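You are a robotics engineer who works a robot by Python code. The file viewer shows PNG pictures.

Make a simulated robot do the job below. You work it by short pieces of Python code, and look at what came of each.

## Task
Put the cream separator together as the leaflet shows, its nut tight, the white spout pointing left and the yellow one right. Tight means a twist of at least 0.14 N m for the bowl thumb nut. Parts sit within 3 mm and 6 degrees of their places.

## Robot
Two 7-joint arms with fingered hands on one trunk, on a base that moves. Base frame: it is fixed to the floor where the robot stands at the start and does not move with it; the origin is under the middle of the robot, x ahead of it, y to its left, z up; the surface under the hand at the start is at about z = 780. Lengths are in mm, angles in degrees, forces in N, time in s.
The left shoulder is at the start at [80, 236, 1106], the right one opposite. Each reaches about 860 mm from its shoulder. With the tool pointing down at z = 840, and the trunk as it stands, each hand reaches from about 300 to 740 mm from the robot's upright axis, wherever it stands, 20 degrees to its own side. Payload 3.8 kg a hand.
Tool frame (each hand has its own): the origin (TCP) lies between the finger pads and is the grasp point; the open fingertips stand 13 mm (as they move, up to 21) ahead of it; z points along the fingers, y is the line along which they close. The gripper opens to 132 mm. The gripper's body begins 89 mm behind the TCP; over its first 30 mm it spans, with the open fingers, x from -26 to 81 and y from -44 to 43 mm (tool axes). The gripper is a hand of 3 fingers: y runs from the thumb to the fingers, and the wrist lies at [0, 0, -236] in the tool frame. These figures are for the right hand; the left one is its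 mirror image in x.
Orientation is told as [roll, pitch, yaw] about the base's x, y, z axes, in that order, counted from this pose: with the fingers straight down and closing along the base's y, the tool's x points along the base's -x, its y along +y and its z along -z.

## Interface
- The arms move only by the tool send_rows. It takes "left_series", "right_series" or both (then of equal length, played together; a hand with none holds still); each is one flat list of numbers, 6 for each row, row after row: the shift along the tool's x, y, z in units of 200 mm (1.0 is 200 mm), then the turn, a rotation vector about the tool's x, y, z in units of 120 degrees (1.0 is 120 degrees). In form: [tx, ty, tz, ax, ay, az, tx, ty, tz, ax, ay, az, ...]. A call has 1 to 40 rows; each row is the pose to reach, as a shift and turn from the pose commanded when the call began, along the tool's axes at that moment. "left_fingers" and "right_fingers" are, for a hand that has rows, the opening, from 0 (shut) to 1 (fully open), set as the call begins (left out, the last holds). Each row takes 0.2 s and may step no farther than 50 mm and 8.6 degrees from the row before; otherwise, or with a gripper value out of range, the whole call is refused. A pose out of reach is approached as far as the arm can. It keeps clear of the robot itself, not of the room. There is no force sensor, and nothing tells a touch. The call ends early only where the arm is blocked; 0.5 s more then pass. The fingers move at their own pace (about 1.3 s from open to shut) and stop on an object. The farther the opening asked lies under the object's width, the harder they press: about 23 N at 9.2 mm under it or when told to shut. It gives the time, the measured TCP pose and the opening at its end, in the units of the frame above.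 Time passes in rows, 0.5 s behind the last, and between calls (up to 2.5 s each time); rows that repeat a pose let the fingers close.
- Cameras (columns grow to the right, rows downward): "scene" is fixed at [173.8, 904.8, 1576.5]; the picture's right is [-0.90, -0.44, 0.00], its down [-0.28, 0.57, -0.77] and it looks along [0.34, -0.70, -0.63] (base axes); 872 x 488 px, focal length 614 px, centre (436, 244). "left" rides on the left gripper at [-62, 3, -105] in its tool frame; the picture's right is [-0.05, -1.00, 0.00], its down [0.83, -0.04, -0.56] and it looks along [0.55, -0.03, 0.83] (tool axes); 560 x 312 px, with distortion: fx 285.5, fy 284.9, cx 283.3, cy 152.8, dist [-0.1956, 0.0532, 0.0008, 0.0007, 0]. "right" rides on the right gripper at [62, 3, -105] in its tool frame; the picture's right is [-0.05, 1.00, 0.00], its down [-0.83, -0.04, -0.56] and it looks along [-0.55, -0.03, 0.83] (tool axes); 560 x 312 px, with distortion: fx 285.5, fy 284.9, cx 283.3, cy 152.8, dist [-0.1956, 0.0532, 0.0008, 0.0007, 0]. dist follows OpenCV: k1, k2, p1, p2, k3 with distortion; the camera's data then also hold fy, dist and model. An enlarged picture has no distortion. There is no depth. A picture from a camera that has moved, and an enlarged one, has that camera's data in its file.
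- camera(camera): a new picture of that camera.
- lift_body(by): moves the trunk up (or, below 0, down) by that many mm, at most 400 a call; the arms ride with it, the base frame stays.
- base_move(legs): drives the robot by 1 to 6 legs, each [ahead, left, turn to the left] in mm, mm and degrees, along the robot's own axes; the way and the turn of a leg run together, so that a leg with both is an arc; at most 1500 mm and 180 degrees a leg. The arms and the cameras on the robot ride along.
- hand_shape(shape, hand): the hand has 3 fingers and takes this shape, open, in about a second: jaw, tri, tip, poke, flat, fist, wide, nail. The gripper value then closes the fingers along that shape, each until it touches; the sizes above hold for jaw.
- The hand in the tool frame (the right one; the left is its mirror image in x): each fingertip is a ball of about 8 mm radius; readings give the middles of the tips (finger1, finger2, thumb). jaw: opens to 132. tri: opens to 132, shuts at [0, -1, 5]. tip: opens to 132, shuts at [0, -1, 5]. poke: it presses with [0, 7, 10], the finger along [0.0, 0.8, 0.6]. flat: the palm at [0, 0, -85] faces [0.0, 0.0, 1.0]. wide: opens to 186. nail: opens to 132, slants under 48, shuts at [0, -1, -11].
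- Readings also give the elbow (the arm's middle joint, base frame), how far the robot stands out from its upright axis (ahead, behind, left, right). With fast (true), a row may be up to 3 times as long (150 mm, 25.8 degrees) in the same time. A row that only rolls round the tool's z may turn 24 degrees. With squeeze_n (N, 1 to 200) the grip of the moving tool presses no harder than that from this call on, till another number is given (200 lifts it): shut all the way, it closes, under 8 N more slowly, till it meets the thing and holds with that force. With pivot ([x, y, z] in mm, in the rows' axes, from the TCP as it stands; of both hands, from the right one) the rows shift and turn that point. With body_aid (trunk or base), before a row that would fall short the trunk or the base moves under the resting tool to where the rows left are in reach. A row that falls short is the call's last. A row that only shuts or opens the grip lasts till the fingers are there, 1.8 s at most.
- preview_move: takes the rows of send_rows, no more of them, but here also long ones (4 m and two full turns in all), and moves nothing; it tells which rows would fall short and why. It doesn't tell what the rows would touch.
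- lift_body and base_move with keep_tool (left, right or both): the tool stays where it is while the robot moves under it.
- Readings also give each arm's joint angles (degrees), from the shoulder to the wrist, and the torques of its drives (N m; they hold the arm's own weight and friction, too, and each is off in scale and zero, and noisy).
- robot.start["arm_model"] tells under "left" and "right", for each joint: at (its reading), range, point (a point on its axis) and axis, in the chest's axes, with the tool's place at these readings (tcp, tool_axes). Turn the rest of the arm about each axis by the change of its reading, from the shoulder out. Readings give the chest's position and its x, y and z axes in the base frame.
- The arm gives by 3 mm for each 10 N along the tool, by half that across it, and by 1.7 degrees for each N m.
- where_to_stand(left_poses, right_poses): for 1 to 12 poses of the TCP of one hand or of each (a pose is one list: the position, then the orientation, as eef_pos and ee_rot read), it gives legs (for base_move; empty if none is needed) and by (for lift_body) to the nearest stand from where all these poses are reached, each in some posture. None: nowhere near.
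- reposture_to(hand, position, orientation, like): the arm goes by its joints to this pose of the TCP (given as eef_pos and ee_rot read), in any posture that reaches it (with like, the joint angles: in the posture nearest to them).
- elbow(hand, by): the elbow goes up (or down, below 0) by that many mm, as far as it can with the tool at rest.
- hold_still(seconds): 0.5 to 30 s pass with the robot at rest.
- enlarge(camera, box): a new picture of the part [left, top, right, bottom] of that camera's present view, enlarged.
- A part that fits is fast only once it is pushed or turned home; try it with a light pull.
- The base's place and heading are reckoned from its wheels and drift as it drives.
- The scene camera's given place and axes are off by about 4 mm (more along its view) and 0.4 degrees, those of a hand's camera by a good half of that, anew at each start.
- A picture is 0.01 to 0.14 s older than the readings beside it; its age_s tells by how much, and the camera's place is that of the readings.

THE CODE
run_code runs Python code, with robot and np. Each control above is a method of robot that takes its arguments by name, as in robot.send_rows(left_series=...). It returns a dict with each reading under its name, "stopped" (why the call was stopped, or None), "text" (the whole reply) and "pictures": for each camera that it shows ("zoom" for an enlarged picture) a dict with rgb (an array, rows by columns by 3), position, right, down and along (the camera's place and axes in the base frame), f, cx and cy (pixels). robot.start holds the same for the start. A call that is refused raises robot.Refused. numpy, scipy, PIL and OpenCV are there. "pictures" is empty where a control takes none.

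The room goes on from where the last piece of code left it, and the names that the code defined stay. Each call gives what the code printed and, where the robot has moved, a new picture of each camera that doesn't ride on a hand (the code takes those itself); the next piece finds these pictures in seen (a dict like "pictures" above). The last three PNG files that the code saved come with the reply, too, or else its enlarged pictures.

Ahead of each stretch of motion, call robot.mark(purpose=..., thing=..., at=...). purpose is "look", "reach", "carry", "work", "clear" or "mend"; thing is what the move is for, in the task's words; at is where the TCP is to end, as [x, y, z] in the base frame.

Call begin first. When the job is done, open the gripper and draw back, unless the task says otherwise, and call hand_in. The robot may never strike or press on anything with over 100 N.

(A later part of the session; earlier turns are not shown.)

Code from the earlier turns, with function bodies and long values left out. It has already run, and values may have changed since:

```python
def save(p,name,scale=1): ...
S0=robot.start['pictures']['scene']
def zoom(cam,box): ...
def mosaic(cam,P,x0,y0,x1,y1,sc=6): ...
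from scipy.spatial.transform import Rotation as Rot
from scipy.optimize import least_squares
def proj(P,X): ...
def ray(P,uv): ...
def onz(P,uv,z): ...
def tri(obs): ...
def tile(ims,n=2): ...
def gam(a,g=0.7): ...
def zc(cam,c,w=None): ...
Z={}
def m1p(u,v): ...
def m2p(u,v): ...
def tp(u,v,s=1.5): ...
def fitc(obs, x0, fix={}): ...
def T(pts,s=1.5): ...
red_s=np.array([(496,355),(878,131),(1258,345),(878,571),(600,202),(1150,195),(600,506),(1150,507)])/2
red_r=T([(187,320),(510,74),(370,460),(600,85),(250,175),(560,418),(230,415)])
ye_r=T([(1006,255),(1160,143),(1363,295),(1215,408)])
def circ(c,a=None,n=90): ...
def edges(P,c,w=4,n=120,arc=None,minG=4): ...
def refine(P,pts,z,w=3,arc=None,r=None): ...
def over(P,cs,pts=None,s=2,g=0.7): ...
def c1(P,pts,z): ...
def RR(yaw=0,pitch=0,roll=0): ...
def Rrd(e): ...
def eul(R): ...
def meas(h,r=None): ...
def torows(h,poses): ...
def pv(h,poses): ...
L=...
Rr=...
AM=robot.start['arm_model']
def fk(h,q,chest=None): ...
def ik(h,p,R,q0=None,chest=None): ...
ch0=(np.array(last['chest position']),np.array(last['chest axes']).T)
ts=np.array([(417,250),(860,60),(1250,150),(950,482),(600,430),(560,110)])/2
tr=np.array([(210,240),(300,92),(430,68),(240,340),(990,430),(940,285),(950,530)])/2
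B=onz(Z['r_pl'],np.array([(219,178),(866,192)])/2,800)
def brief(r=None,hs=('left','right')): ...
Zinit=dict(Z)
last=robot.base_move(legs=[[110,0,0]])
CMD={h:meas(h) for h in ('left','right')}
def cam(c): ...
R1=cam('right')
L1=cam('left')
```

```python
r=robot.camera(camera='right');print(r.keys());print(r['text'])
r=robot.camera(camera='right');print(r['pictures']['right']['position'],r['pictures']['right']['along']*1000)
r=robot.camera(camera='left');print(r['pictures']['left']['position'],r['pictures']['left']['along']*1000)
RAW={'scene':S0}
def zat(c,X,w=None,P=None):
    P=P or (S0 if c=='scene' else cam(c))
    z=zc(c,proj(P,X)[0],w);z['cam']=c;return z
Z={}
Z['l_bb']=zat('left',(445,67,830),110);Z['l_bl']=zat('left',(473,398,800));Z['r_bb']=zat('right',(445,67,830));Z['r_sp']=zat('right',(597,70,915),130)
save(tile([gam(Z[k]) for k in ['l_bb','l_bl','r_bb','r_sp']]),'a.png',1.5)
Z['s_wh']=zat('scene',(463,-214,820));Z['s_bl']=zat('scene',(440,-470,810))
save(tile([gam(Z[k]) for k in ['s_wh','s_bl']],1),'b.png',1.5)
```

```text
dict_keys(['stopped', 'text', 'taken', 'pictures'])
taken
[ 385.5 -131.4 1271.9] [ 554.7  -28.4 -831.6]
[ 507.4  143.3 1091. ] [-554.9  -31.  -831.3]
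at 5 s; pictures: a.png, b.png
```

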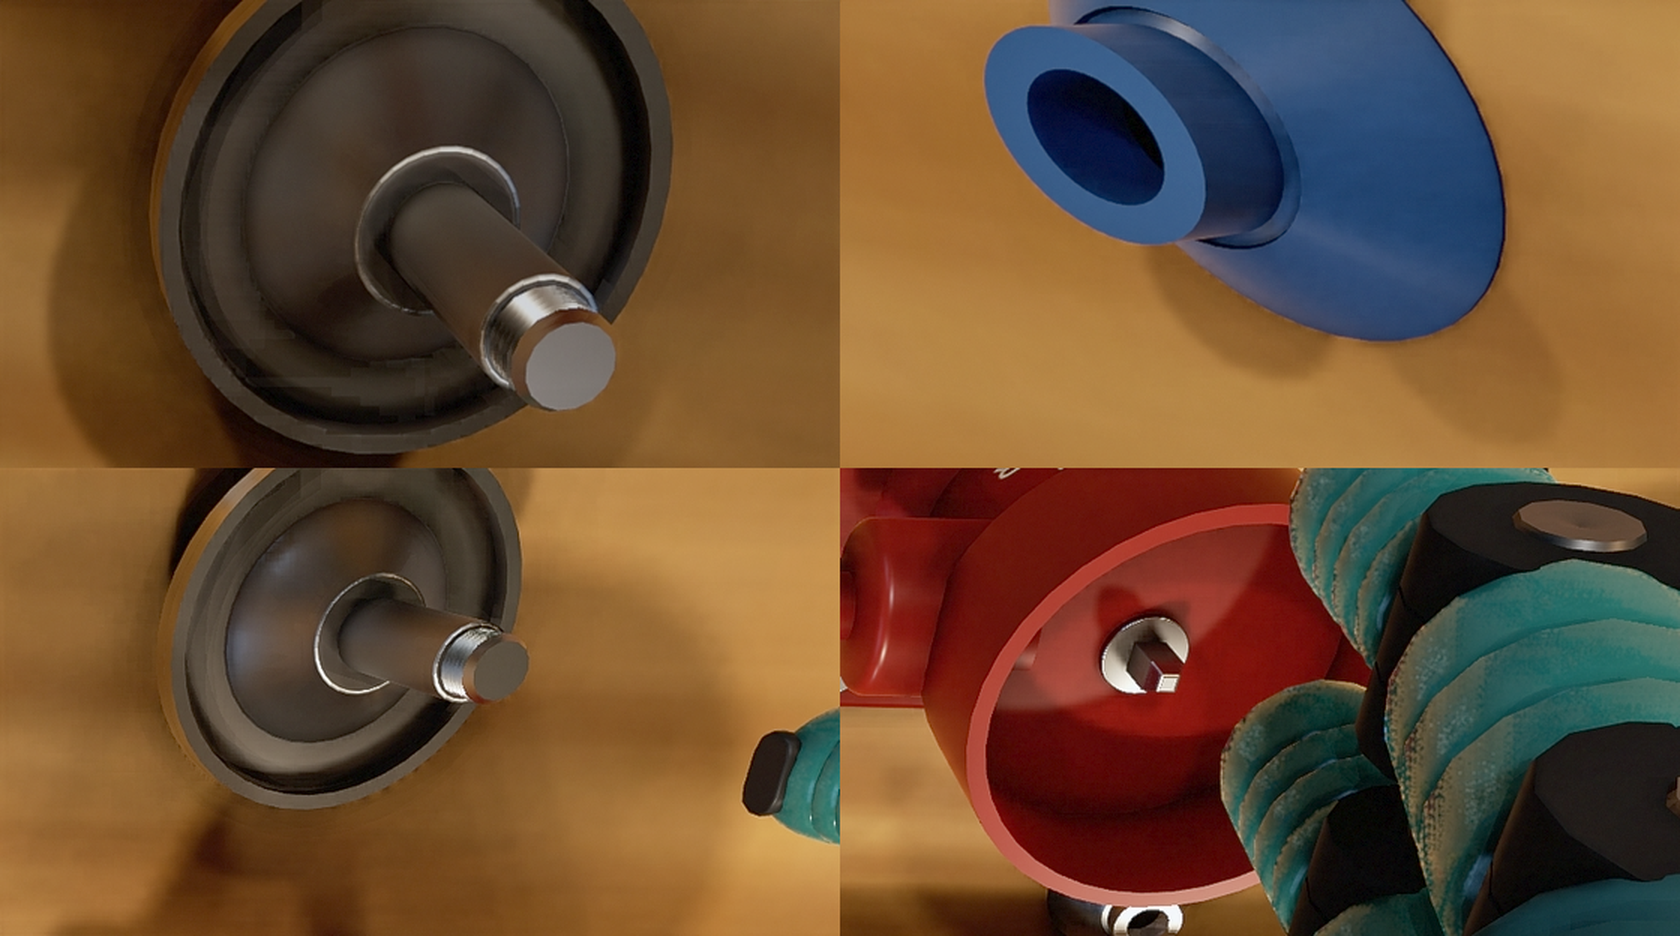

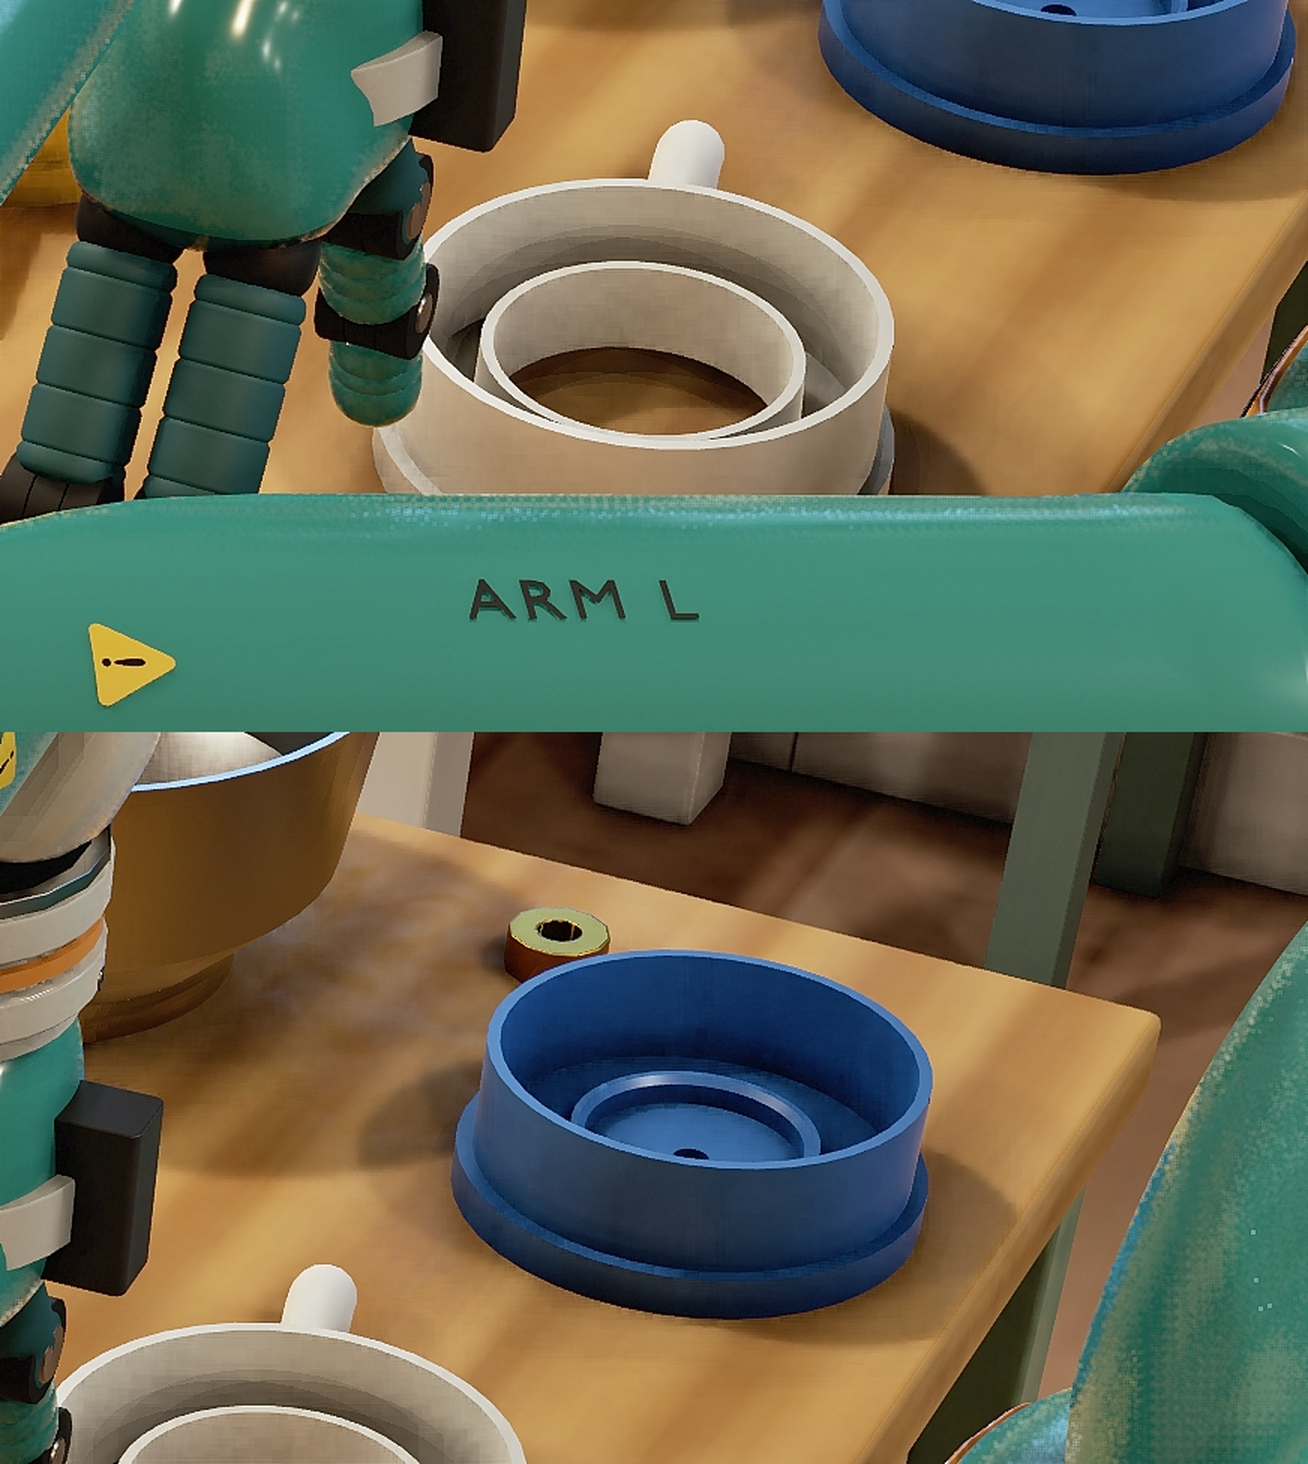

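```python
OBS=[]   # dict(P,cam,key,obj,ring,pts)
OBJ={}   # name: [x,y,z or None(table)]
RING={}  # name: [h,r]
HFIX={}  # ring: (h,sigma)
RFIX={}
MOUNT={c:np.zeros(6) for c in ('scene','left','right')}
KEYS={}; TABLE=[782.]; ST0=np.zeros(3)
def corr(P,cam_=None,key=None,mount=None,keys=None,st0=None):
    cam_=cam_ or P['cam']; m=(mount or MOUNT)[cam_]
    keys=KEYS if keys is None else keys
    C=np.stack([P['right'],P['down'],P['along']],1)
    U,_,Vt=np.linalg.svd(C);C=U@Vt
    pos=P['position']+C@m[:3];C=C@Rot.from_rotvec(np.radians(m[3:])).as_matrix()
    if key is not None and key in keys:
        k=keys[key];Rk=Rot.from_rotvec(np.radians(k[3:])).as_matrix();pos=pos+k[:3];C=Rk@C
    Q=dict(P);Q.update(position=pos,right=C[:,0],down=C[:,1],along=C[:,2]);return Q
def pkey(P): return None if P['cam']=='scene' else (P['cam'],)+tuple(np.round(P['position'],1))
def CP(P): return corr(P,key=pkey(P))
def cres(P,c,pts):
    X=onz(P,pts,c[2]);a=np.arctan2(X[:,1]-c[1],X[:,0]-c[0])
    for it in range(2):
        p=proj(P,circ(c,a));t=(proj(P,circ(c,a+1e-3))-p)/1e-3
        a=a+np.clip(((pts-p)*t).sum(1)/(t*t).sum(1),-.3,.3)
    t/=np.linalg.norm(t,axis=1,keepdims=True)
    return (pts-p)[:,0]*t[:,1]-(pts-p)[:,1]*t[:,0]
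def getc(obj,ring):
    o=OBJ[obj];return np.array([o[0],o[1],(TABLE[0] if o[2] is None else o[2])+RING[ring][0],RING[ring][1]])
VIS=[]
def addobs(P,obj,ring,pts=None,w=3,arc=None,auto=True,sig=0.7):
    Pc=CP(P);c=getc(obj,ring)
    if pts is not None and not auto: E=np.array(pts,float);e=0
    else:
        if pts is None:
            E=edges(Pc,c,w,arc=arc);c,e=fitc([(Pc,E)],c,{2:c[2],3:c[3]});pts=proj(Pc,circ(c,n=12));w=3
        c,e,E=refine(Pc,np.array(pts,float),c[2],w,arc)
        E=E[np.linspace(0,len(E)-1,min(len(E),20)).astype(int)]
        print(obj,ring,c,round(e,2),len(E))
    Pn={k:v for k,v in P.items() if k!='rgb'}
    OBS[:]=[o for o in OBS if not(o['obj']==obj and o['ring']==ring and o['key']==pkey(P) and o['cam']==P['cam'])]
    OBS.append(dict(P=Pn,cam=P['cam'],key=pkey(P),obj=obj,ring=ring,pts=E,sig=sig))
    return E
INITKEY=None
def BA(verbose=True):
    from scipy.sparse import lil_matrix
    objs=sorted({o['obj'] for o in OBS});rings=sorted({o['ring'] for o in OBS});keys=sorted({o['key'] for o in OBS if o['key']})
    idx={};x=[]
    def add(n,v): idx[n]=slice(len(x),len(x)+len(v));x.extend(v)
    for c in MOUNT: add(('m',c),list(MOUNT[c]))
    for k in keys: add(('k',k),list(KEYS.get(k,np.zeros(6))))
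    add('t',[TABLE[0]])
    for o in objs: add(('o',o),[v for v in OBJ[o] if v is not None])
    for r in rings: add(('r',r),list(RING[r]))
    x=np.array(x,float);x00=x.copy()
    def blk(x,o):
        P=corr(o['P'],o['cam'],o['key'],{o['cam']:x[idx[('m',o['cam'])]]},{o['key']:x[idx[('k',o['key'])]]} if o['key'] else {})
        ob=x[idx[('o',o['obj'])]];rg=x[idx[('r',o['ring'])]]
        z=(ob[2] if len(ob)>2 else x[idx['t']][0])+rg[0]
        return cres(P,np.array([ob[0],ob[1],z,rg[1]]),o['pts'])/o['sig']*min(1,np.sqrt(8/len(o['pts'])))
    pm=x.copy();ps=np.full(len(x),200.)
    pm[idx[('m','scene')]]=0;ps[idx[('m','scene')]]=[4,4,6,.35,.35,.35]
    for c in('left','right'): pm[idx[('m',c)]]=0;ps[idx[('m',c)]]=[1.6,1.6,2.2,.18,.18,.18]
    for k in keys: pm[idx[('k',k)]]=0;ps[idx[('k',k)]]=[3,3,.6,.07,.07,.3] if k==INITKEY else [.5,.5,.5,.07,.07,.07]
    for r in rings:
        if r in HFIX: pm[idx[('r',r)].start]=HFIX[r][0];ps[idx[('r',r)].start]=HFIX[r][1]
        if r in RFIX: pm[idx[('r',r)].start+1]=RFIX[r][0];ps[idx[('r',r)].start+1]=RFIX[r][1]
    for it in range(5):
        Hh=np.diag(1/ps**2);g=(x-pm)/ps**2;rs=[]
        for o in OBS:
            ii=np.concatenate([np.arange(len(x))[idx[n]] for n in [('m',o['cam']),'t',('o',o['obj']),('r',o['ring'])]+([('k',o['key'])] if o['key'] else [])])
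            r0=blk(x,o);J=np.zeros((len(r0),len(ii)))
            for j,i in enumerate(ii):
                xx=x.copy();xx[i]+=1e-3;J[:,j]=(blk(xx,o)-r0)/1e-3
            wt=1/np.sqrt(1+(r0/1.5)**2) if it>1 else np.ones(len(r0))
            Hh[np.ix_(ii,ii)]+=J.T@(J*wt[:,None]);g[ii]+=J.T@(wt*r0);rs.append(np.sqrt(np.mean(r0**2)))
        dx=np.linalg.solve(Hh,-g);x=x+dx
        if it>1 and np.abs(dx).max()<0.02:break
    sd=np.sqrt(np.diag(np.linalg.inv(Hh)))
    for c in MOUNT: MOUNT[c]=x[idx[('m',c)]]
    for k in keys: KEYS[k]=x[idx[('k',k)]]
    TABLE[0]=x[idx['t']][0]
    for o in objs:
        v=list(x[idx[('o',o)]]);OBJ[o]=v+[None]*(3-len(v))
    for r in rings: RING[r]=list(x[idx[('r',r)]])
    f=lambda a:' '.join('%.2f'%v for v in a)
    if verbose:
        for c in MOUNT: print('mount',c,f(MOUNT[c]),'| sd',f(sd[idx[('m',c)]]))
        print('table %.1f sd %.1f'%(TABLE[0],sd[idx['t']][0]))
        for o in objs:
            if verbose is True or o in verbose: print(' obj',o,f(x[idx[('o',o)]]),'| sd',f(sd[idx[('o',o)]]))
        for r in rings:
            if verbose is True or r in verbose: print(' ring',r,f(RING[r]),'| sd',f(sd[idx[('r',r)]]))
        print('bad:',[(o['cam'],o['obj'],o['ring'],round(r,1)) for o,r in zip(OBS,rs) if r>1.2])
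for k,v in Zinit.items(): v['cam']='right' if k[0]=='r' else 'scene'
S0['cam']='scene';INITKEY=pkey(Zinit['r_sp'])
OBJ.update(stand=[597,60,None],bb=[445,67,None],d1=[484,260,None],d2=[567,389,None],bd=[473,398,None],hood=[573,479,None],wh=[463,-214,None],ye=[677,-309,None],ch=[423,-453,None],nut=[494,-564,None],fl=[740,-95,None],tank=[637,-497,None])
RING.update(red_o=[144,60],red_i=[144,55],sp=[122,2],bb_rim=[25,37.5],bb_top=[100,4.5],bb_col=[42,12],d_foot=[0.5,29],d_top=[26,12.5],d_hole=[26,7.6],bd_foot=[.5,29],bd_top=[34,12.5],bd_hole=[34,7.6],wh_o=[52,59],wh_io=[45,38],ye_o=[52,59],ye_io=[40,28],ch_o=[44,59],ch_foot=[0,62],nut_top=[13,15],nut_hole=[13,6],tank_o=[115,100],hood_top=[68,18],hood_foot=[0,33.6])
HFIX.update(d_foot=(0.5,0.4),bd_foot=(0.5,0.4),ch_foot=(0,0.3),hood_foot=(0,0.3))
I=Zinit
addobs(I['s_sp'],'stand','red_o',red_s,w=2)
addobs(I['r_sp'],'stand','red_o',red_r,w=2,arc=(-150,40))
addobs(Z['r_sp'],'stand','red_o',T([(967,750),(1040,605),(1270,504),(1130,905),(1020,860),(1250,890)]),w=2,arc=(-200,10))
addobs(I['r_bb'],'bb','bb_rim',T([(1057,275),(1275,64),(1410,190),(1185,406)]),w=2)
addobs(Z['l_bb'],'bb','bb_rim',T([(160,230),(235,25),(672,140),(370,453),(215,380),(610,320)]),w=2)
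addobs(Z['r_bb'],'bb','bb_rim',T([(170,660),(255,478),(521,560),(315,809),(460,735)]),w=2)
addobs(I['r_bb'],'bb','bb_top',T([(1345,370),(1377,340),(1400,358),(1368,391)]),w=2)
addobs(Z['l_bb'],'bb','bb_top',T([(525,372),(575,322),(616,360),(565,411)]),w=2)
addobs(Z['r_bb'],'bb','bb_top',T([(476,675),(507,641),(529,662),(498,700)]),w=2)
addobs(Z['l_bl'],'bd','bd_top',T([(985,75),(1040,26),(1206,190),(1155,245)]),w=2)
addobs(Z['l_bl'],'bd','bd_hole',T([(1028,100),(1065,69),(1165,172),(1130,205)]),w=2)
addobs(Z['l_bl'],'bd','bd_foot',T([(1505,210),(1400,341),(1420,10),(1230,280),(1475,300),(1480,110)]),auto=False)
addobs(I['r_wh'],'wh','wh_o',T([(322,255),(490,100),(691,285),(525,446)]),w=2)
addobs(Z['s_wh'],'wh','wh_o',np.array([(620,179),(894,335),(690,449),(440,228),(460,392)])/1.5,w=2)
addobs(I['r_bl'],'ch','ch_o',T([(256,685),(360,580),(598,780),(485,891)]),w=2)
addobs(Z['s_bl'],'ch','ch_o',(np.array([(486,1040),(680,950),(933,1080),(740,1169)])-[0,732])/1.5,w=2)
addobs(Z['s_bl'],'ch','ch_foot',(np.array([(452,1185),(520,1268),(720,1318),(870,1283),(922,1220)])-[0,732])/1.5,auto=False)
addobs(I['r_ye'],'ye','ye_o',ye_r,w=2)
addobs(I['r_nut'],'nut','nut_top',T([(379,750),(410,718),(470,740),(492,788),(470,810),(410,795)]),auto=False,sig=1.5)
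addobs(Z['s_bl'],'nut','nut_top',(np.array([(507,930),(555,907),(610,938),(560,957)])-[0,732])/1.5,auto=False,sig=1.5)
addobs(I['s_tk'],'tank','tank_o',ts,auto=False,sig=2)
addobs(I['r_tk'],'tank','tank_o',tr,auto=False,sig=2)
addobs(I['r_d'],'d1','d_foot',T([(1099,655),(1215,558),(1266,595),(1140,590)]),auto=False)
addobs(I['r_d'],'d2','d_foot',T([(1343,840),(1460,748),(1504,785),(1390,874)]),auto=False)
Z['s_d']=zat('scene',(480,330,795));Z['s_d2']=zat('scene',(570,430,805))
def via(P,pts): return proj(P,S0['position']+1000*ray(S0,[m1p(*p) for p in pts]))
addobs(Z['s_d'],'d1','d_foot',via(Z['s_d'],[(674,848),(755,910),(835,848),(690,815),(820,815)]),arc=(20,200))
addobs(Z['s_d'],'d1','d_top',via(Z['s_d'],[(719,801),(754,775),(790,801),(754,827)]),w=2)
addobs(Z['s_d2'],'d2','d_foot',via(Z['s_d2'],[(283,1032),(365,1095),(455,1020),(310,978),(430,975)]),arc=(20,220))
addobs(Z['s_d2'],'d2','d_top',via(Z['s_d2'],[(325,980),(363,949),(401,977),(362,1009)]),w=2)
addobs(Z['s_d2'],'hood','hood_top',via(Z['s_d2'],[(117,1100),(183,1047),(237,1090),(172,1145)]),w=2)
addobs(Z['s_d2'],'hood','hood_foot',via(Z['s_d2'],[(97,1255),(130,1297),(190,1313),(260,1293),(304,1235)]),auto=False,sig=2)
Z['s_bd']=zat('scene',(473,398,795))
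addobs(Z['s_bd'],'bd','bd_foot',via(Z['s_bd'],[(512,1152),(600,1224),(690,1150),(540,1097)]),arc=(20,220))
addobs(Z['s_bd'],'bd','bd_top',via(Z['s_bd'],[(559,1090),(597,1058),(635,1090),(597,1121)]),w=2)
BA()
```

```text
stand red_o [598.6  59.3 926.   60.1] 0.24 20
stand red_o [594.4  59.6 926.   59.3] 0.08 20
stand red_o [593.2  57.6 926.   59. ] 0.07 20
bb bb_rim [445.   65.9 807.   37.4] 0.05 20
bb bb_rim [445.4  59.4 807.   37.9] 0.04 20
bb bb_rim [441.2  63.6 807.   37.3] 0.05 20
bb bb_top [444.4  65.  882.    5. ] 0.05 20
bb bb_top [445.5  59.5 882.    5.1] 0.03 20
bb bb_top [441.   62.9 882.    5. ] 0.05 20
bd bd_top [476.2 397.6 816.   12.4] 0.02 20
bd bd_hole [476.2 397.6 816.    7.7] 0.02 20
wh wh_o [ 463.2 -214.4  834.    58.6] 0.03 20
wh wh_o [ 466.6 -216.1  834.    60.1] 0.23 20
ch ch_o [ 423.5 -452.2  826.    59.5] 0.13 20
ch ch_o [ 427.  -470.4  826.    60.8] 0.3 20
ye ye_o [ 672.9 -308.2  834.    58.6] 0.12 20
d1 d_foot [484.9 257.5 782.5  29. ] 0.24 20
d1 d_top [484.5 258.  808.   12.5] 0.04 20
d2 d_foot [567.6 385.8 782.5  29. ] 0.18 20
d2 d_top [566.9 386.6 808.   12.6] 0.06 20
hood hood_top [572.5 477.8 850.   18. ] 0.05 20
bd bd_foot [473.1 396.3 782.5  28.9] 0.05 20
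bd bd_top [472.1 398.1 816.   12.5] 0.04 20
mount scene -0.61 -2.29 -1.34 -0.40 -0.05 0.04 | sd 2.29 2.07 4.52 0.06 0.10 0.10
mount left -0.17 1.08 3.79 0.01 -0.05 0.00 | sd 1.27 1.33 1.42 0.09 0.11 0.12
mount right 0.14 1.95 0.82 0.00 -0.15 0.00 | sd 1.40 1.30 1.50 0.08 0.10 0.11
table 779.2 sd 2.4
 obj bb 443.56 61.50 | sd 1.27 1.21
 obj bd 472.89 400.51 | sd 1.41 2.03
 obj ch 425.09 -458.39 | sd 1.81 2.74
 obj d1 484.35 262.05 | sd 1.33 1.61
 obj d2 567.28 390.32 | sd 1.50 2.05
 obj hood 574.65 479.73 | sd 1.68 2.44
 obj nut 495.74 -571.37 | sd 2.22 3.76
 obj stand 599.96 60.38 | sd 1.47 1.33
 obj tank 645.67 -517.77 | sd 2.37 3.25
 obj wh 468.00 -219.39 | sd 1.51 1.78
 obj ye 675.98 -312.23 | sd 126.23 58.08
 ring bb_rim 31.29 37.06 | sd 1.18 0.18
 ring bb_top 104.55 4.96 | sd 1.18 0.04
 ring bd_foot 0.31 28.95 | sd 0.35 0.16
 ring bd_hole 31.56 7.78 | sd 0.40 0.06
 ring bd_top 31.51 12.52 | sd 0.39 0.07
 ring ch_foot 0.08 64.60 | sd 0.29 0.37
 ring ch_o 43.66 60.13 | sd 0.46 0.30
 ring d_foot 0.56 29.06 | sd 0.34 0.15
 ring d_top 25.13 12.54 | sd 0.39 0.08
 ring hood_foot 0.00 33.72 | sd 0.30 0.51
 ring hood_top 64.66 18.11 | sd 1.03 0.11
 ring nut_top 9.59 14.90 | sd 1.84 0.31
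 ring red_o 140.36 60.14 | sd 0.78 0.29
 ring tank_o 98.81 104.00 | sd 1.21 0.62
 ring wh_o 43.90 60.17 | sd 0.46 0.29
 ring ye_o 52.27 59.07 | sd 142.59 19.13
bad: [('left', 'bd', 'bd_foot', np.float64(2.6)), ('scene', 'ch', 'ch_foot', np.float64(2.1)), ('scene', 'nut', 'nut_top', np.float64(4.4))]
at 5 s; pictures: 083_zoom.png, 084_zoom.png, 085_zoom.png
```

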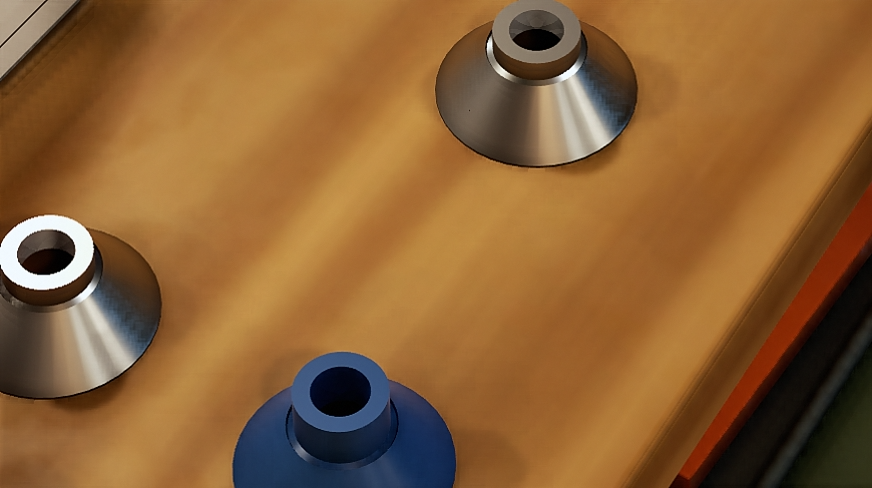

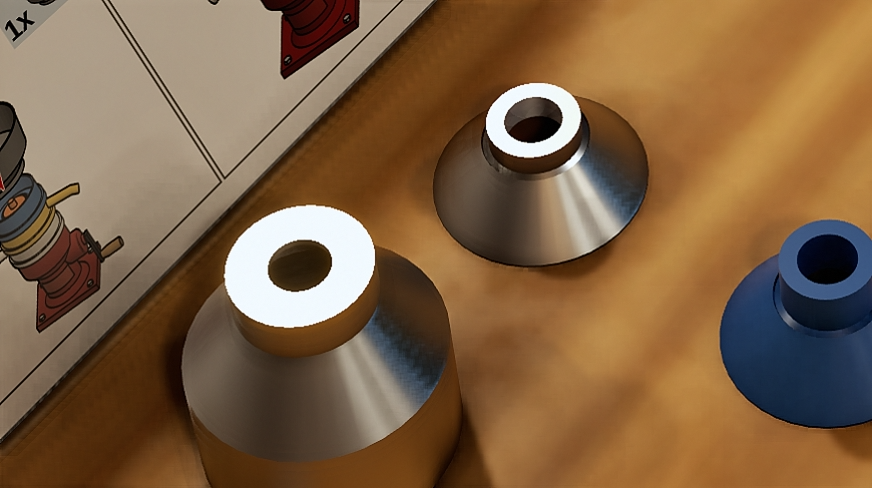

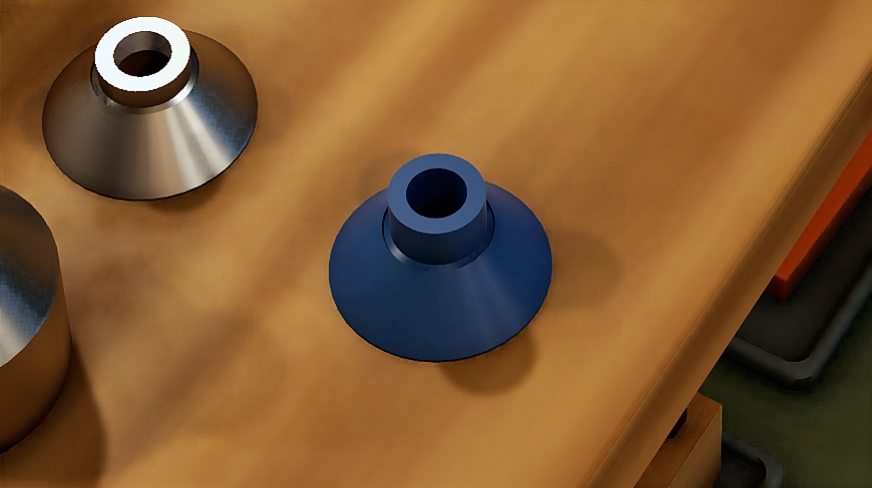

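```python
def path(h,wps,v=35,w=7.5,vend=None,blend=30,start=None,acc=3):
    """wps: list of (pos,R). Rounded corners, eased ends. Returns list of poses (one per row)."""
    P=[start or CMD[h]]+[(np.array(p,float),R) for p,R in wps]
    ps=[];qs=[];cost=[0]
    for (a,Ra),(b,Rb) in zip(P[:-1],P[1:]):
        rv=Rot.from_matrix(Rb@Ra.T).as_rotvec();L=max(np.linalg.norm(b-a),np.degrees(np.linalg.norm(rv))*v/w,1e-3)
        n=max(int(np.ceil(L/1.0)),1)
        for t in np.arange(n)/n:
            ps.append(a+(b-a)*t);qs.append(Rot.from_matrix(Rot.from_rotvec(rv*t).as_matrix()@Ra).as_quat())
    ps.append(P[-1][0]);qs.append(Rot.from_matrix(P[-1][1]).as_quat())
    ps=np.array(ps);qs=np.array(qs)
    for i in range(1,len(qs)):
        if qs[i]@qs[i-1]<0: qs[i]*=-1
    N=len(ps);X=np.hstack([ps,qs]);Y=X.copy()
    for i in range(N):
        k=min(int(blend),i,N-1-i);Y[i]=X[i-k:i+k+1].mean(0)
    Rs=Rot.from_quat(Y[:,3:]);dl=np.linalg.norm(np.diff(Y[:,:3],axis=0),axis=1);da=np.degrees((Rs[1:]*Rs[:-1].inv()).magnitude())
    ds=np.maximum(np.maximum(dl,da*v/w),1e-6);s=np.r_[0,np.cumsum(ds)];Lt=s[-1]
    a=v/acc;sm=(s[1:]+s[:-1])/2
    vv=np.minimum(v,np.minimum(np.sqrt(2*a*sm),np.sqrt(2*(a if vend is None else vend)*(Lt-sm))))
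    tt=np.r_[0,np.cumsum(ds/np.maximum(vv,0.2))];n=max(int(np.ceil(tt[-1])),1)
    out=[]
    for t in np.arange(1,n+1)/n*tt[-1]:
        y=np.array([np.interp(t,tt,Y[:,j]) for j in range(7)]);out.append((y[:3],Rot.from_quat(y[3:]).as_matrix()))
    return out
def send(L=None,R=None,lf=None,rf=None,**kw):
    global last
    d={'left':L,'right':R};d={h:list(x) for h,x in d.items() if x}
    n=max(len(x) for x in d.values())
    for h in d: d[h]+= [d[h][-1]]*(n-len(d[h]))
    for i in range(0,n,40):
        a={h+'_series':torows(h,d[h][i:i+40]) for h in d}
        if i==0:
            if lf is not None:a['left_fingers']=float(lf)
            if rf is not None:a['right_fingers']=float(rf)
        last=robot.send_rows(**a,**kw)
        if last['stopped']:
            print('STOPPED',last['stopped'])
            for h in d: CMD[h]=meas(h)
            return False
        for h in d: CMD[h]=d[h][i:i+40][-1]
    return True
def go(h,wps,f=None,v=35,w=7.5,vend=None,blend=30,hold=0,**kw):
    p=path(h,wps,v,w,vend,blend);p+=[p[-1]]*hold
    ok=send(**({'L':p,'lf':f} if h=='left' else {'R':p,'rf':f}),**kw)
    st(h);return ok
def grip(h,f,n=1,**kw):
    p=[CMD[h]]*n
    ok=send(**({'L':p,'lf':f} if h=='left' else {'R':p,'rf':f}),**kw);st(h);return ok
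def st(h):
    p,R=meas(h);e=p-CMD[h][0];er=Rot.from_matrix(R@CMD[h][1].T).as_rotvec(degrees=True)
    print('t',last['clock'],h,p,eul(R),'err',e,er,'w',last[h+'_gripper_width'],'tips',last[h+'_fingertips']);print('    q',last[h+'_joint angles'],'tq',last[h+'_joint torques'],'chest',last['chest position'])
robot.mark(purpose='reach',thing='bowl base',at=[443.6,61.5,864])
go('left',[((443.6,61.5,945),RR(80)),((443.6,61.5,915),RR(90))],f=0.35,blend=25)
L2=cam('left');save(gam(L2),'a.png',2)
Z['l_bb2']=zat('left',(443.6,61.5,840),200);save(gam(Z['l_bb2']),'b.png',2)
```

```text
t 8.5 left [444.5  61.5 913. ] [ 0.1  0.  89.9] err [ 0.9  0.  -2. ] [ 0.   0.1 -0.1] w 46.1 tips [[-11.4, 31.6, 4.9], [11.8, 30.7, 5.3], [0.1, -31.9, 3.9]]
    q [110.0, 51.9, -67.8, 129.5, -82.3, 92.0, 102.2] tq [12.34, 2.59, 7.69, -0.75, 0.05, -0.13, -0.19] chest [134.9, -0.6, 1098.2]
at 9 s; pictures: scene, a.png, b.png
```

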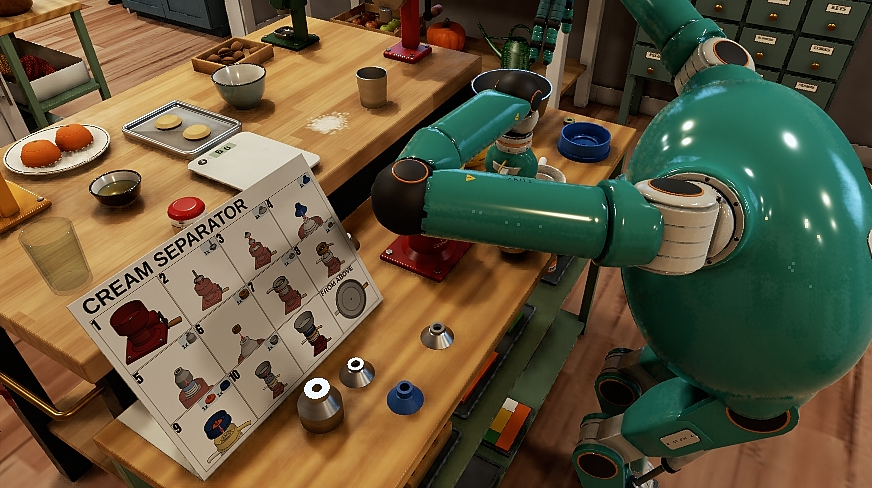

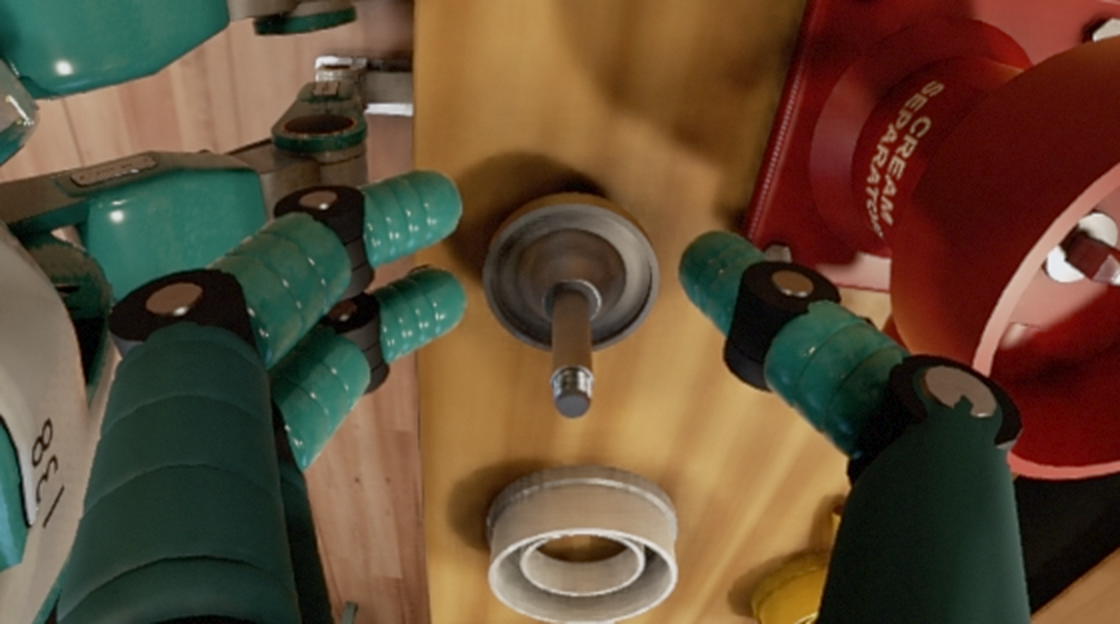

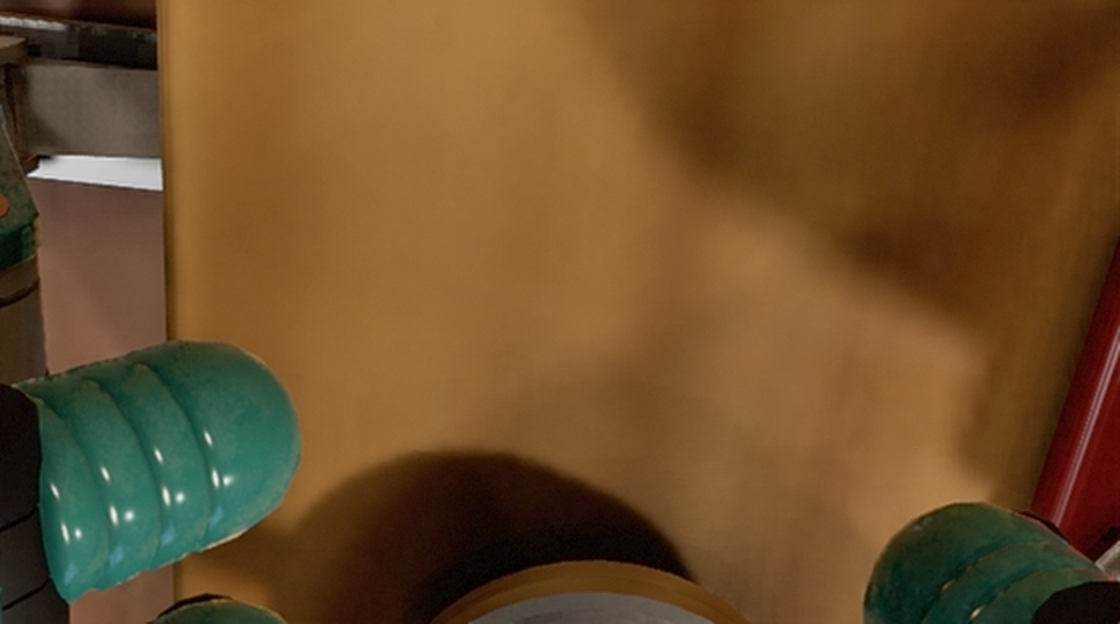

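```python
print({k:v for k,v in L2.items() if k!='rgb'})
print(proj(L2,[[443.6,61.5,884],[443.6,61.5,810],[600,60,900],[468,-219,823]]))
R2=cam('right');save(gam(R2),'a.png',2)
L2=cam('left');save(gam(L2),'b.png',2)
Z['s_x']=zat('scene',(443,30,810));save(gam(Z['s_x']),'c.png',1.5)
```

```text
{'position': array([ 441.5,  124.5, 1018.2]), 'right': array([1. , 0.1, 0. ]), 'down': array([ 0. , -0.8,  0.6]), 'along': array([ 0. , -0.6, -0.8]), 'f': 285.5, 'cx': 283.3, 'cy': 152.8, 'fy': 284.9, 'dist': array([-0.2,  0.1,  0. ,  0. ,  0. ]), 'model': 'radial', 'age_s': 0.039}
[[280.9 110.5]
 [281.6  68.3]
 [551.5 144. ]
 [290.2 290.2]]
at 9 s; pictures: a.png, b.png, c.png
```

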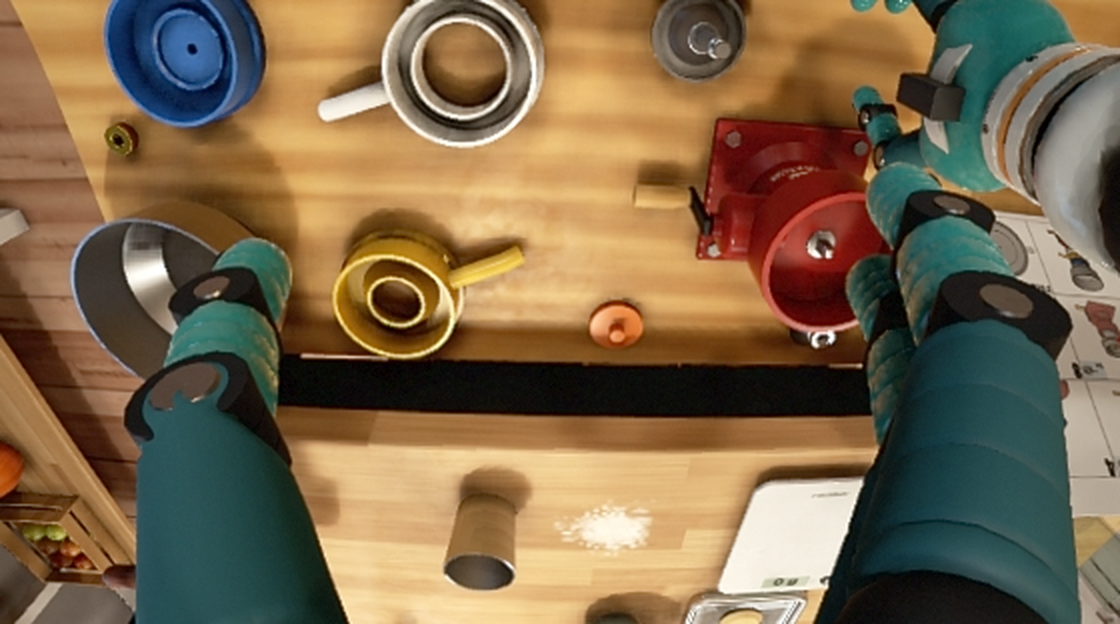

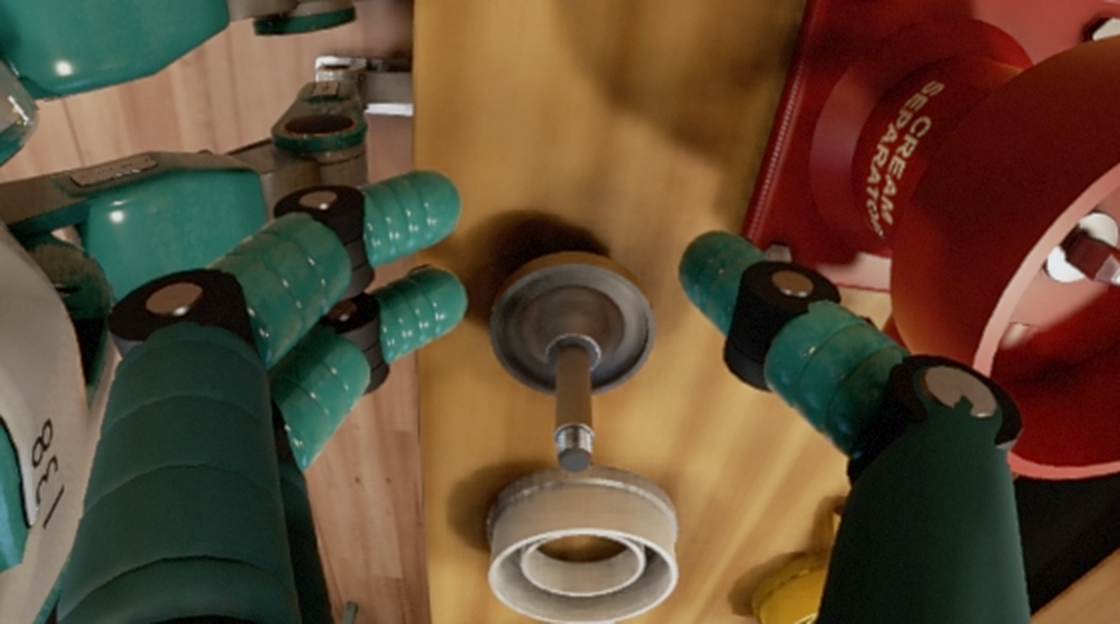

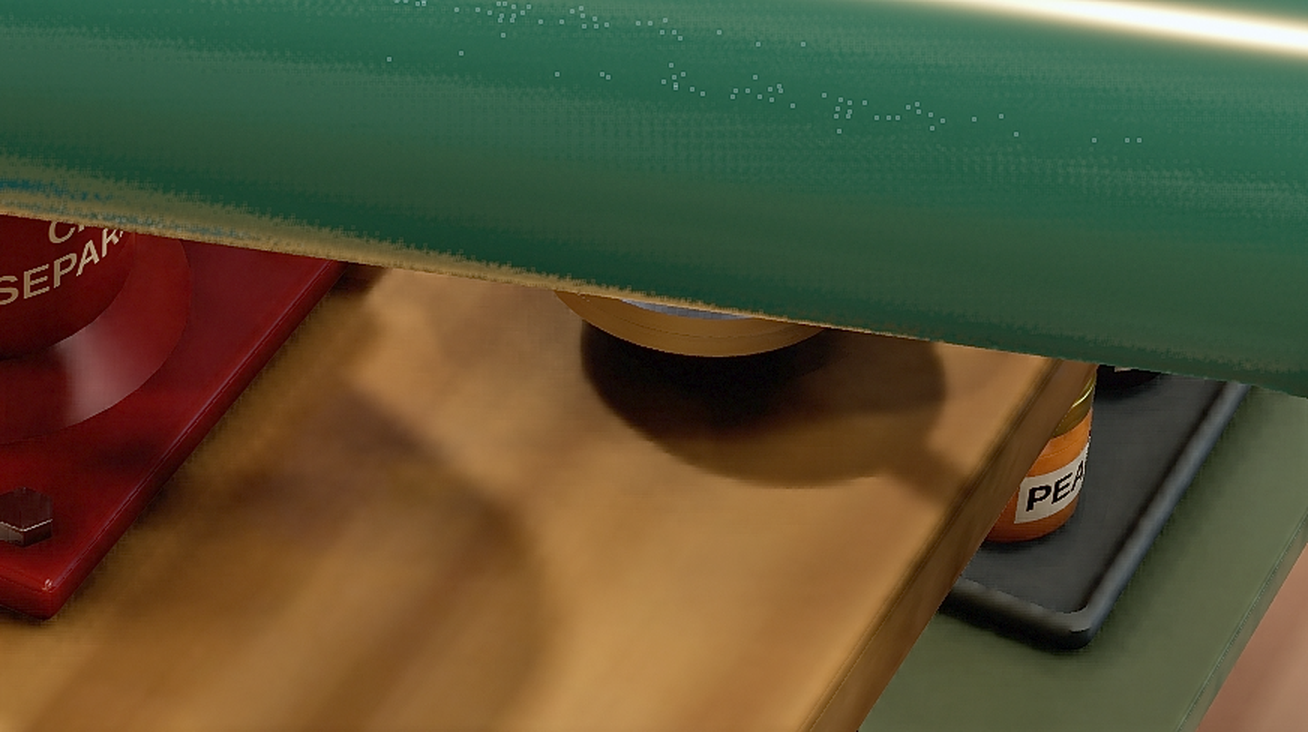

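```python
L3=cam('left');R3=cam('right')
print(np.abs(L3['rgb'].astype(int)-L2['rgb']).mean())
save(tile([gam(L2),gam(L3),gam(R2),gam(R3)]),'a.png',1.5)
Z['l_bb2']=zc('left',(287,180),200);Z['l_bb2']['cam']='left';save(gam(Z['l_bb2']),'b.png',2)
Z['r_bb2']=zc('right',(350,22));Z['r_bb2']['cam']='right';save(gam(Z['r_bb2']),'c.png',2)
print(tri([(corr(L3,'left'),(287,230)),(corr(R3,'right'),(360,25))]))
```

```text
0.7993150946275946
(array([451.1, -33.6, 880.1]), [np.float64(0.8610974382565179), np.float64(0.8610974382564719)])
at 9 s; pictures: a.png, b.png, c.png
```

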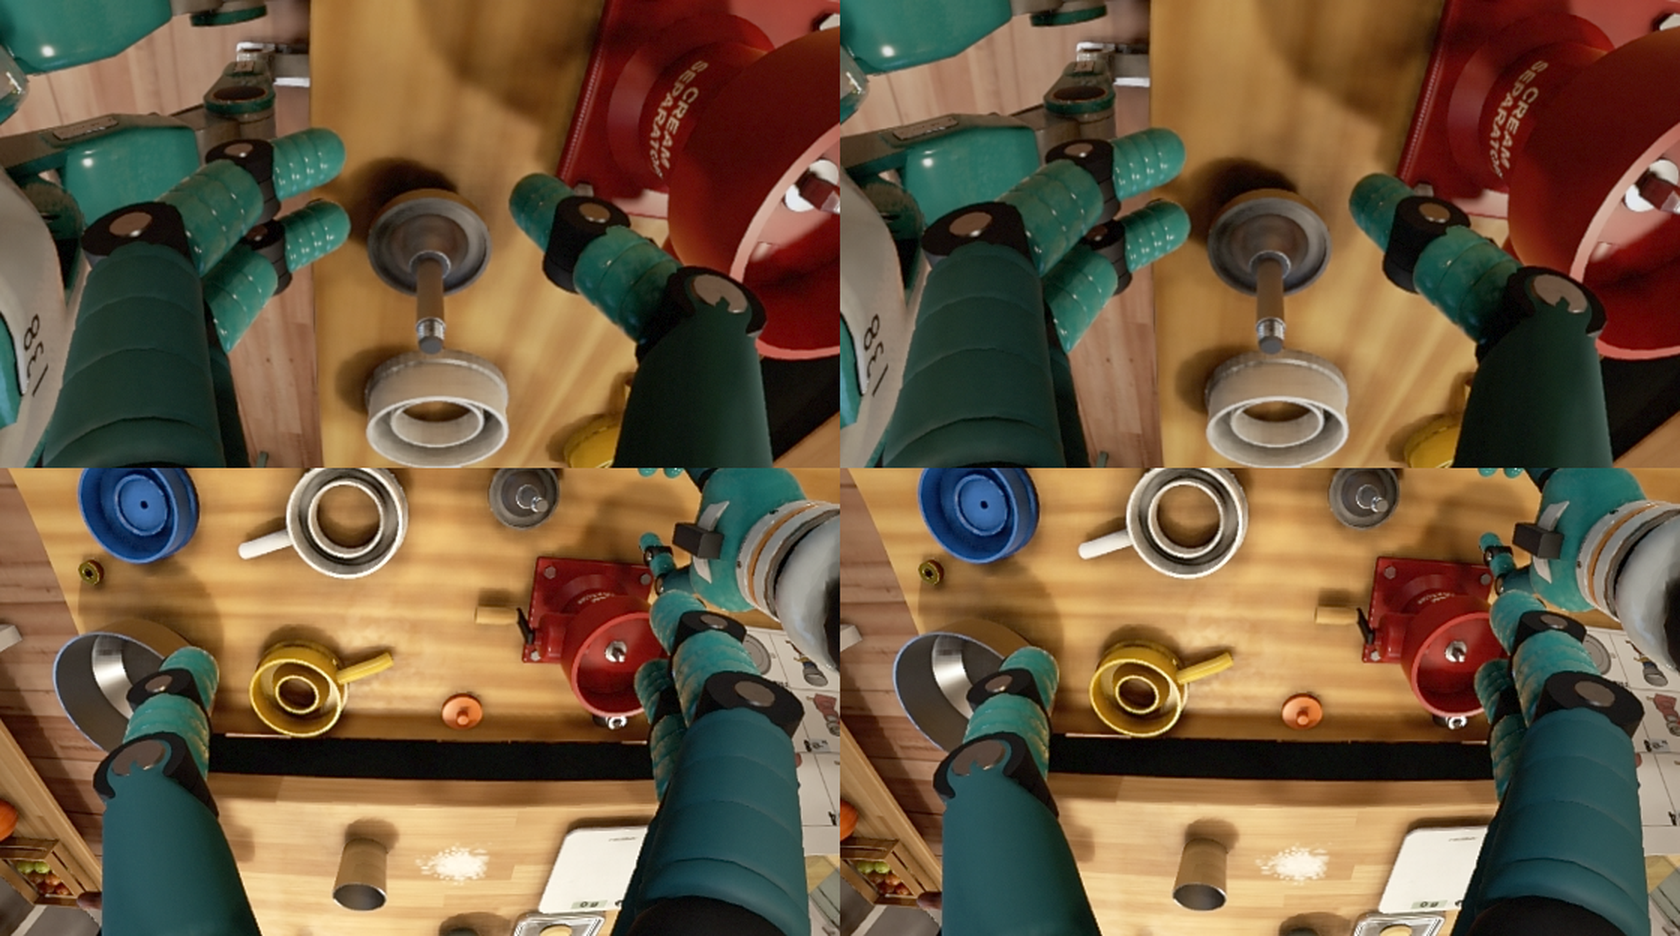

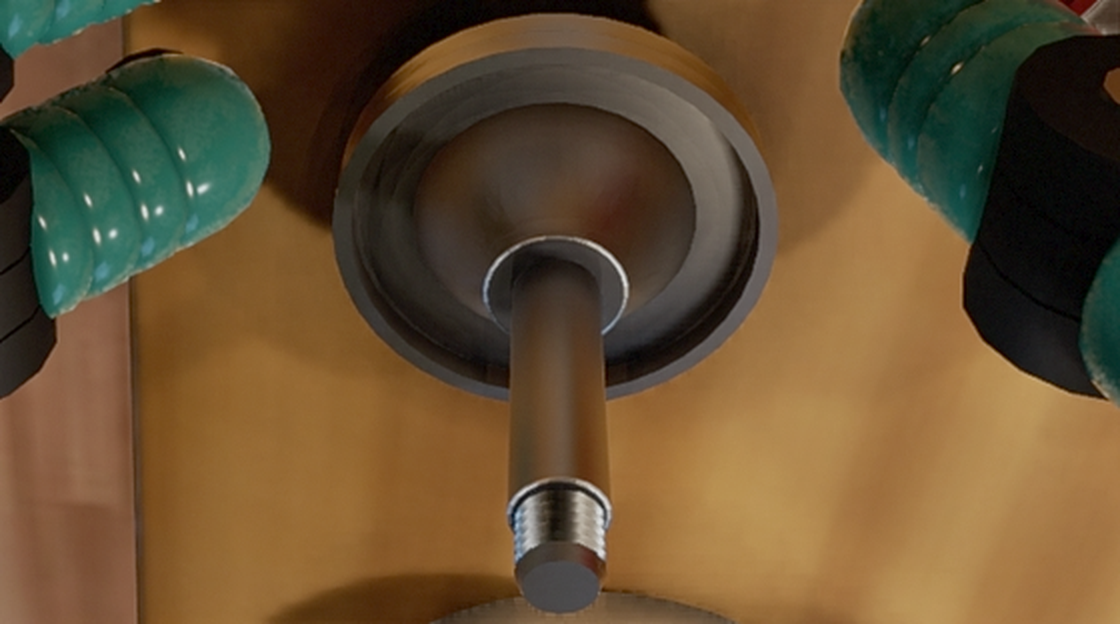

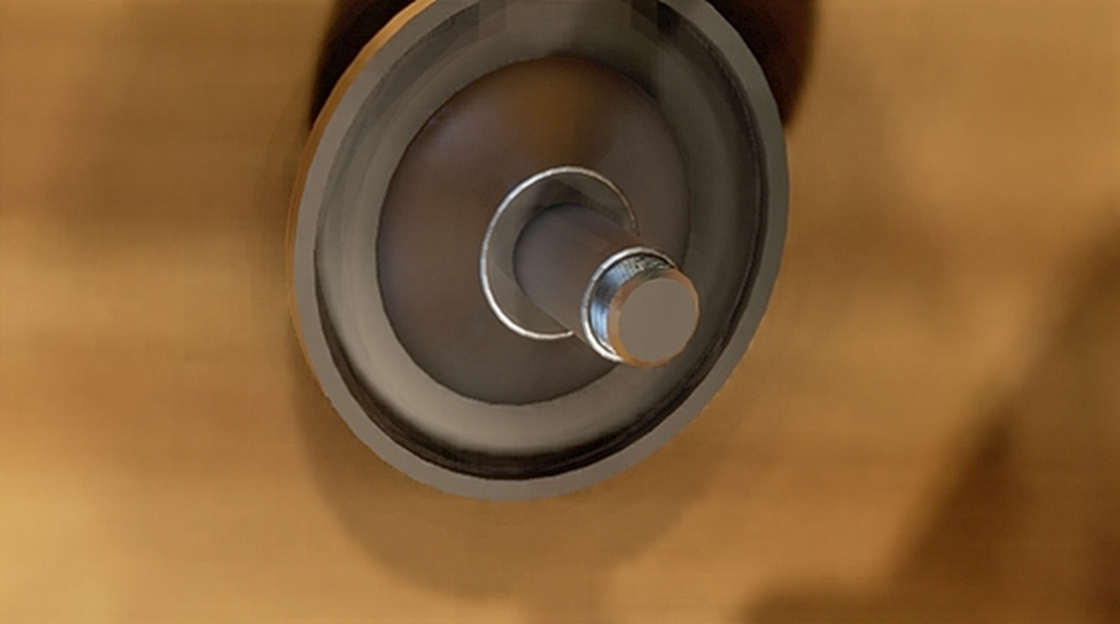

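```python
OBJ['bb2']=[451,-33.6,None]
addobs(Z['l_bb2'],'bb2','bb_rim',np.array([(332,230),(555,47),(778,220),(480,397),(650,388)])/2,w=2)
addobs(Z['l_bb2'],'bb2','bb_top',np.array([(520,588),(560,560),(600,586),(560,613)])/2,w=2)
addobs(Z['r_bb2'],'bb2','bb_rim',np.array([(295,270),(400,30),(790,170),(520,500),(700,410)])/2,w=2)
addobs(Z['r_bb2'],'bb2','bb_top',np.array([(618,325),(660,277),(697,310),(652,361)])/2,w=2)
Z['l_st']=zat('left',(570,60,915),200);Z['l_wh']=zat('left',(468,-219,815),120);Z['r_ye']=zat('right',(676,-290,815),130);Z['r_tk']=zat('right',(645,-517,860),150)
Z['r_wh']=zat('right',(468,-240,815),150);Z['r_ch']=zat('right',(445,-480,815),150)
save(tile([over(CP(Z[k]),[getc(*c) for c in cs],s=1.5) for k,cs in [('l_st',[('stand','red_o')]),('l_wh',[('wh','wh_o')]),('r_ye',[('ye','ye_o')]),('r_tk',[('tank','tank_o')]),('r_wh',[('wh','wh_o')]),('r_ch',[('ch','ch_o'),('nut','nut_top')])]]),'a.png')
```

```text
bb2 bb_rim [452.  -31.1 810.4  37.2] 0.06 20
bb2 bb_top [452.1 -31.7 883.7   5. ] 0.05 20
bb2 bb_rim [450.7 -32.4 810.4  37. ] 0.05 20
bb2 bb_top [450.7 -32.2 883.7   5. ] 0.07 20
at 9 s; pictures: a.png
```

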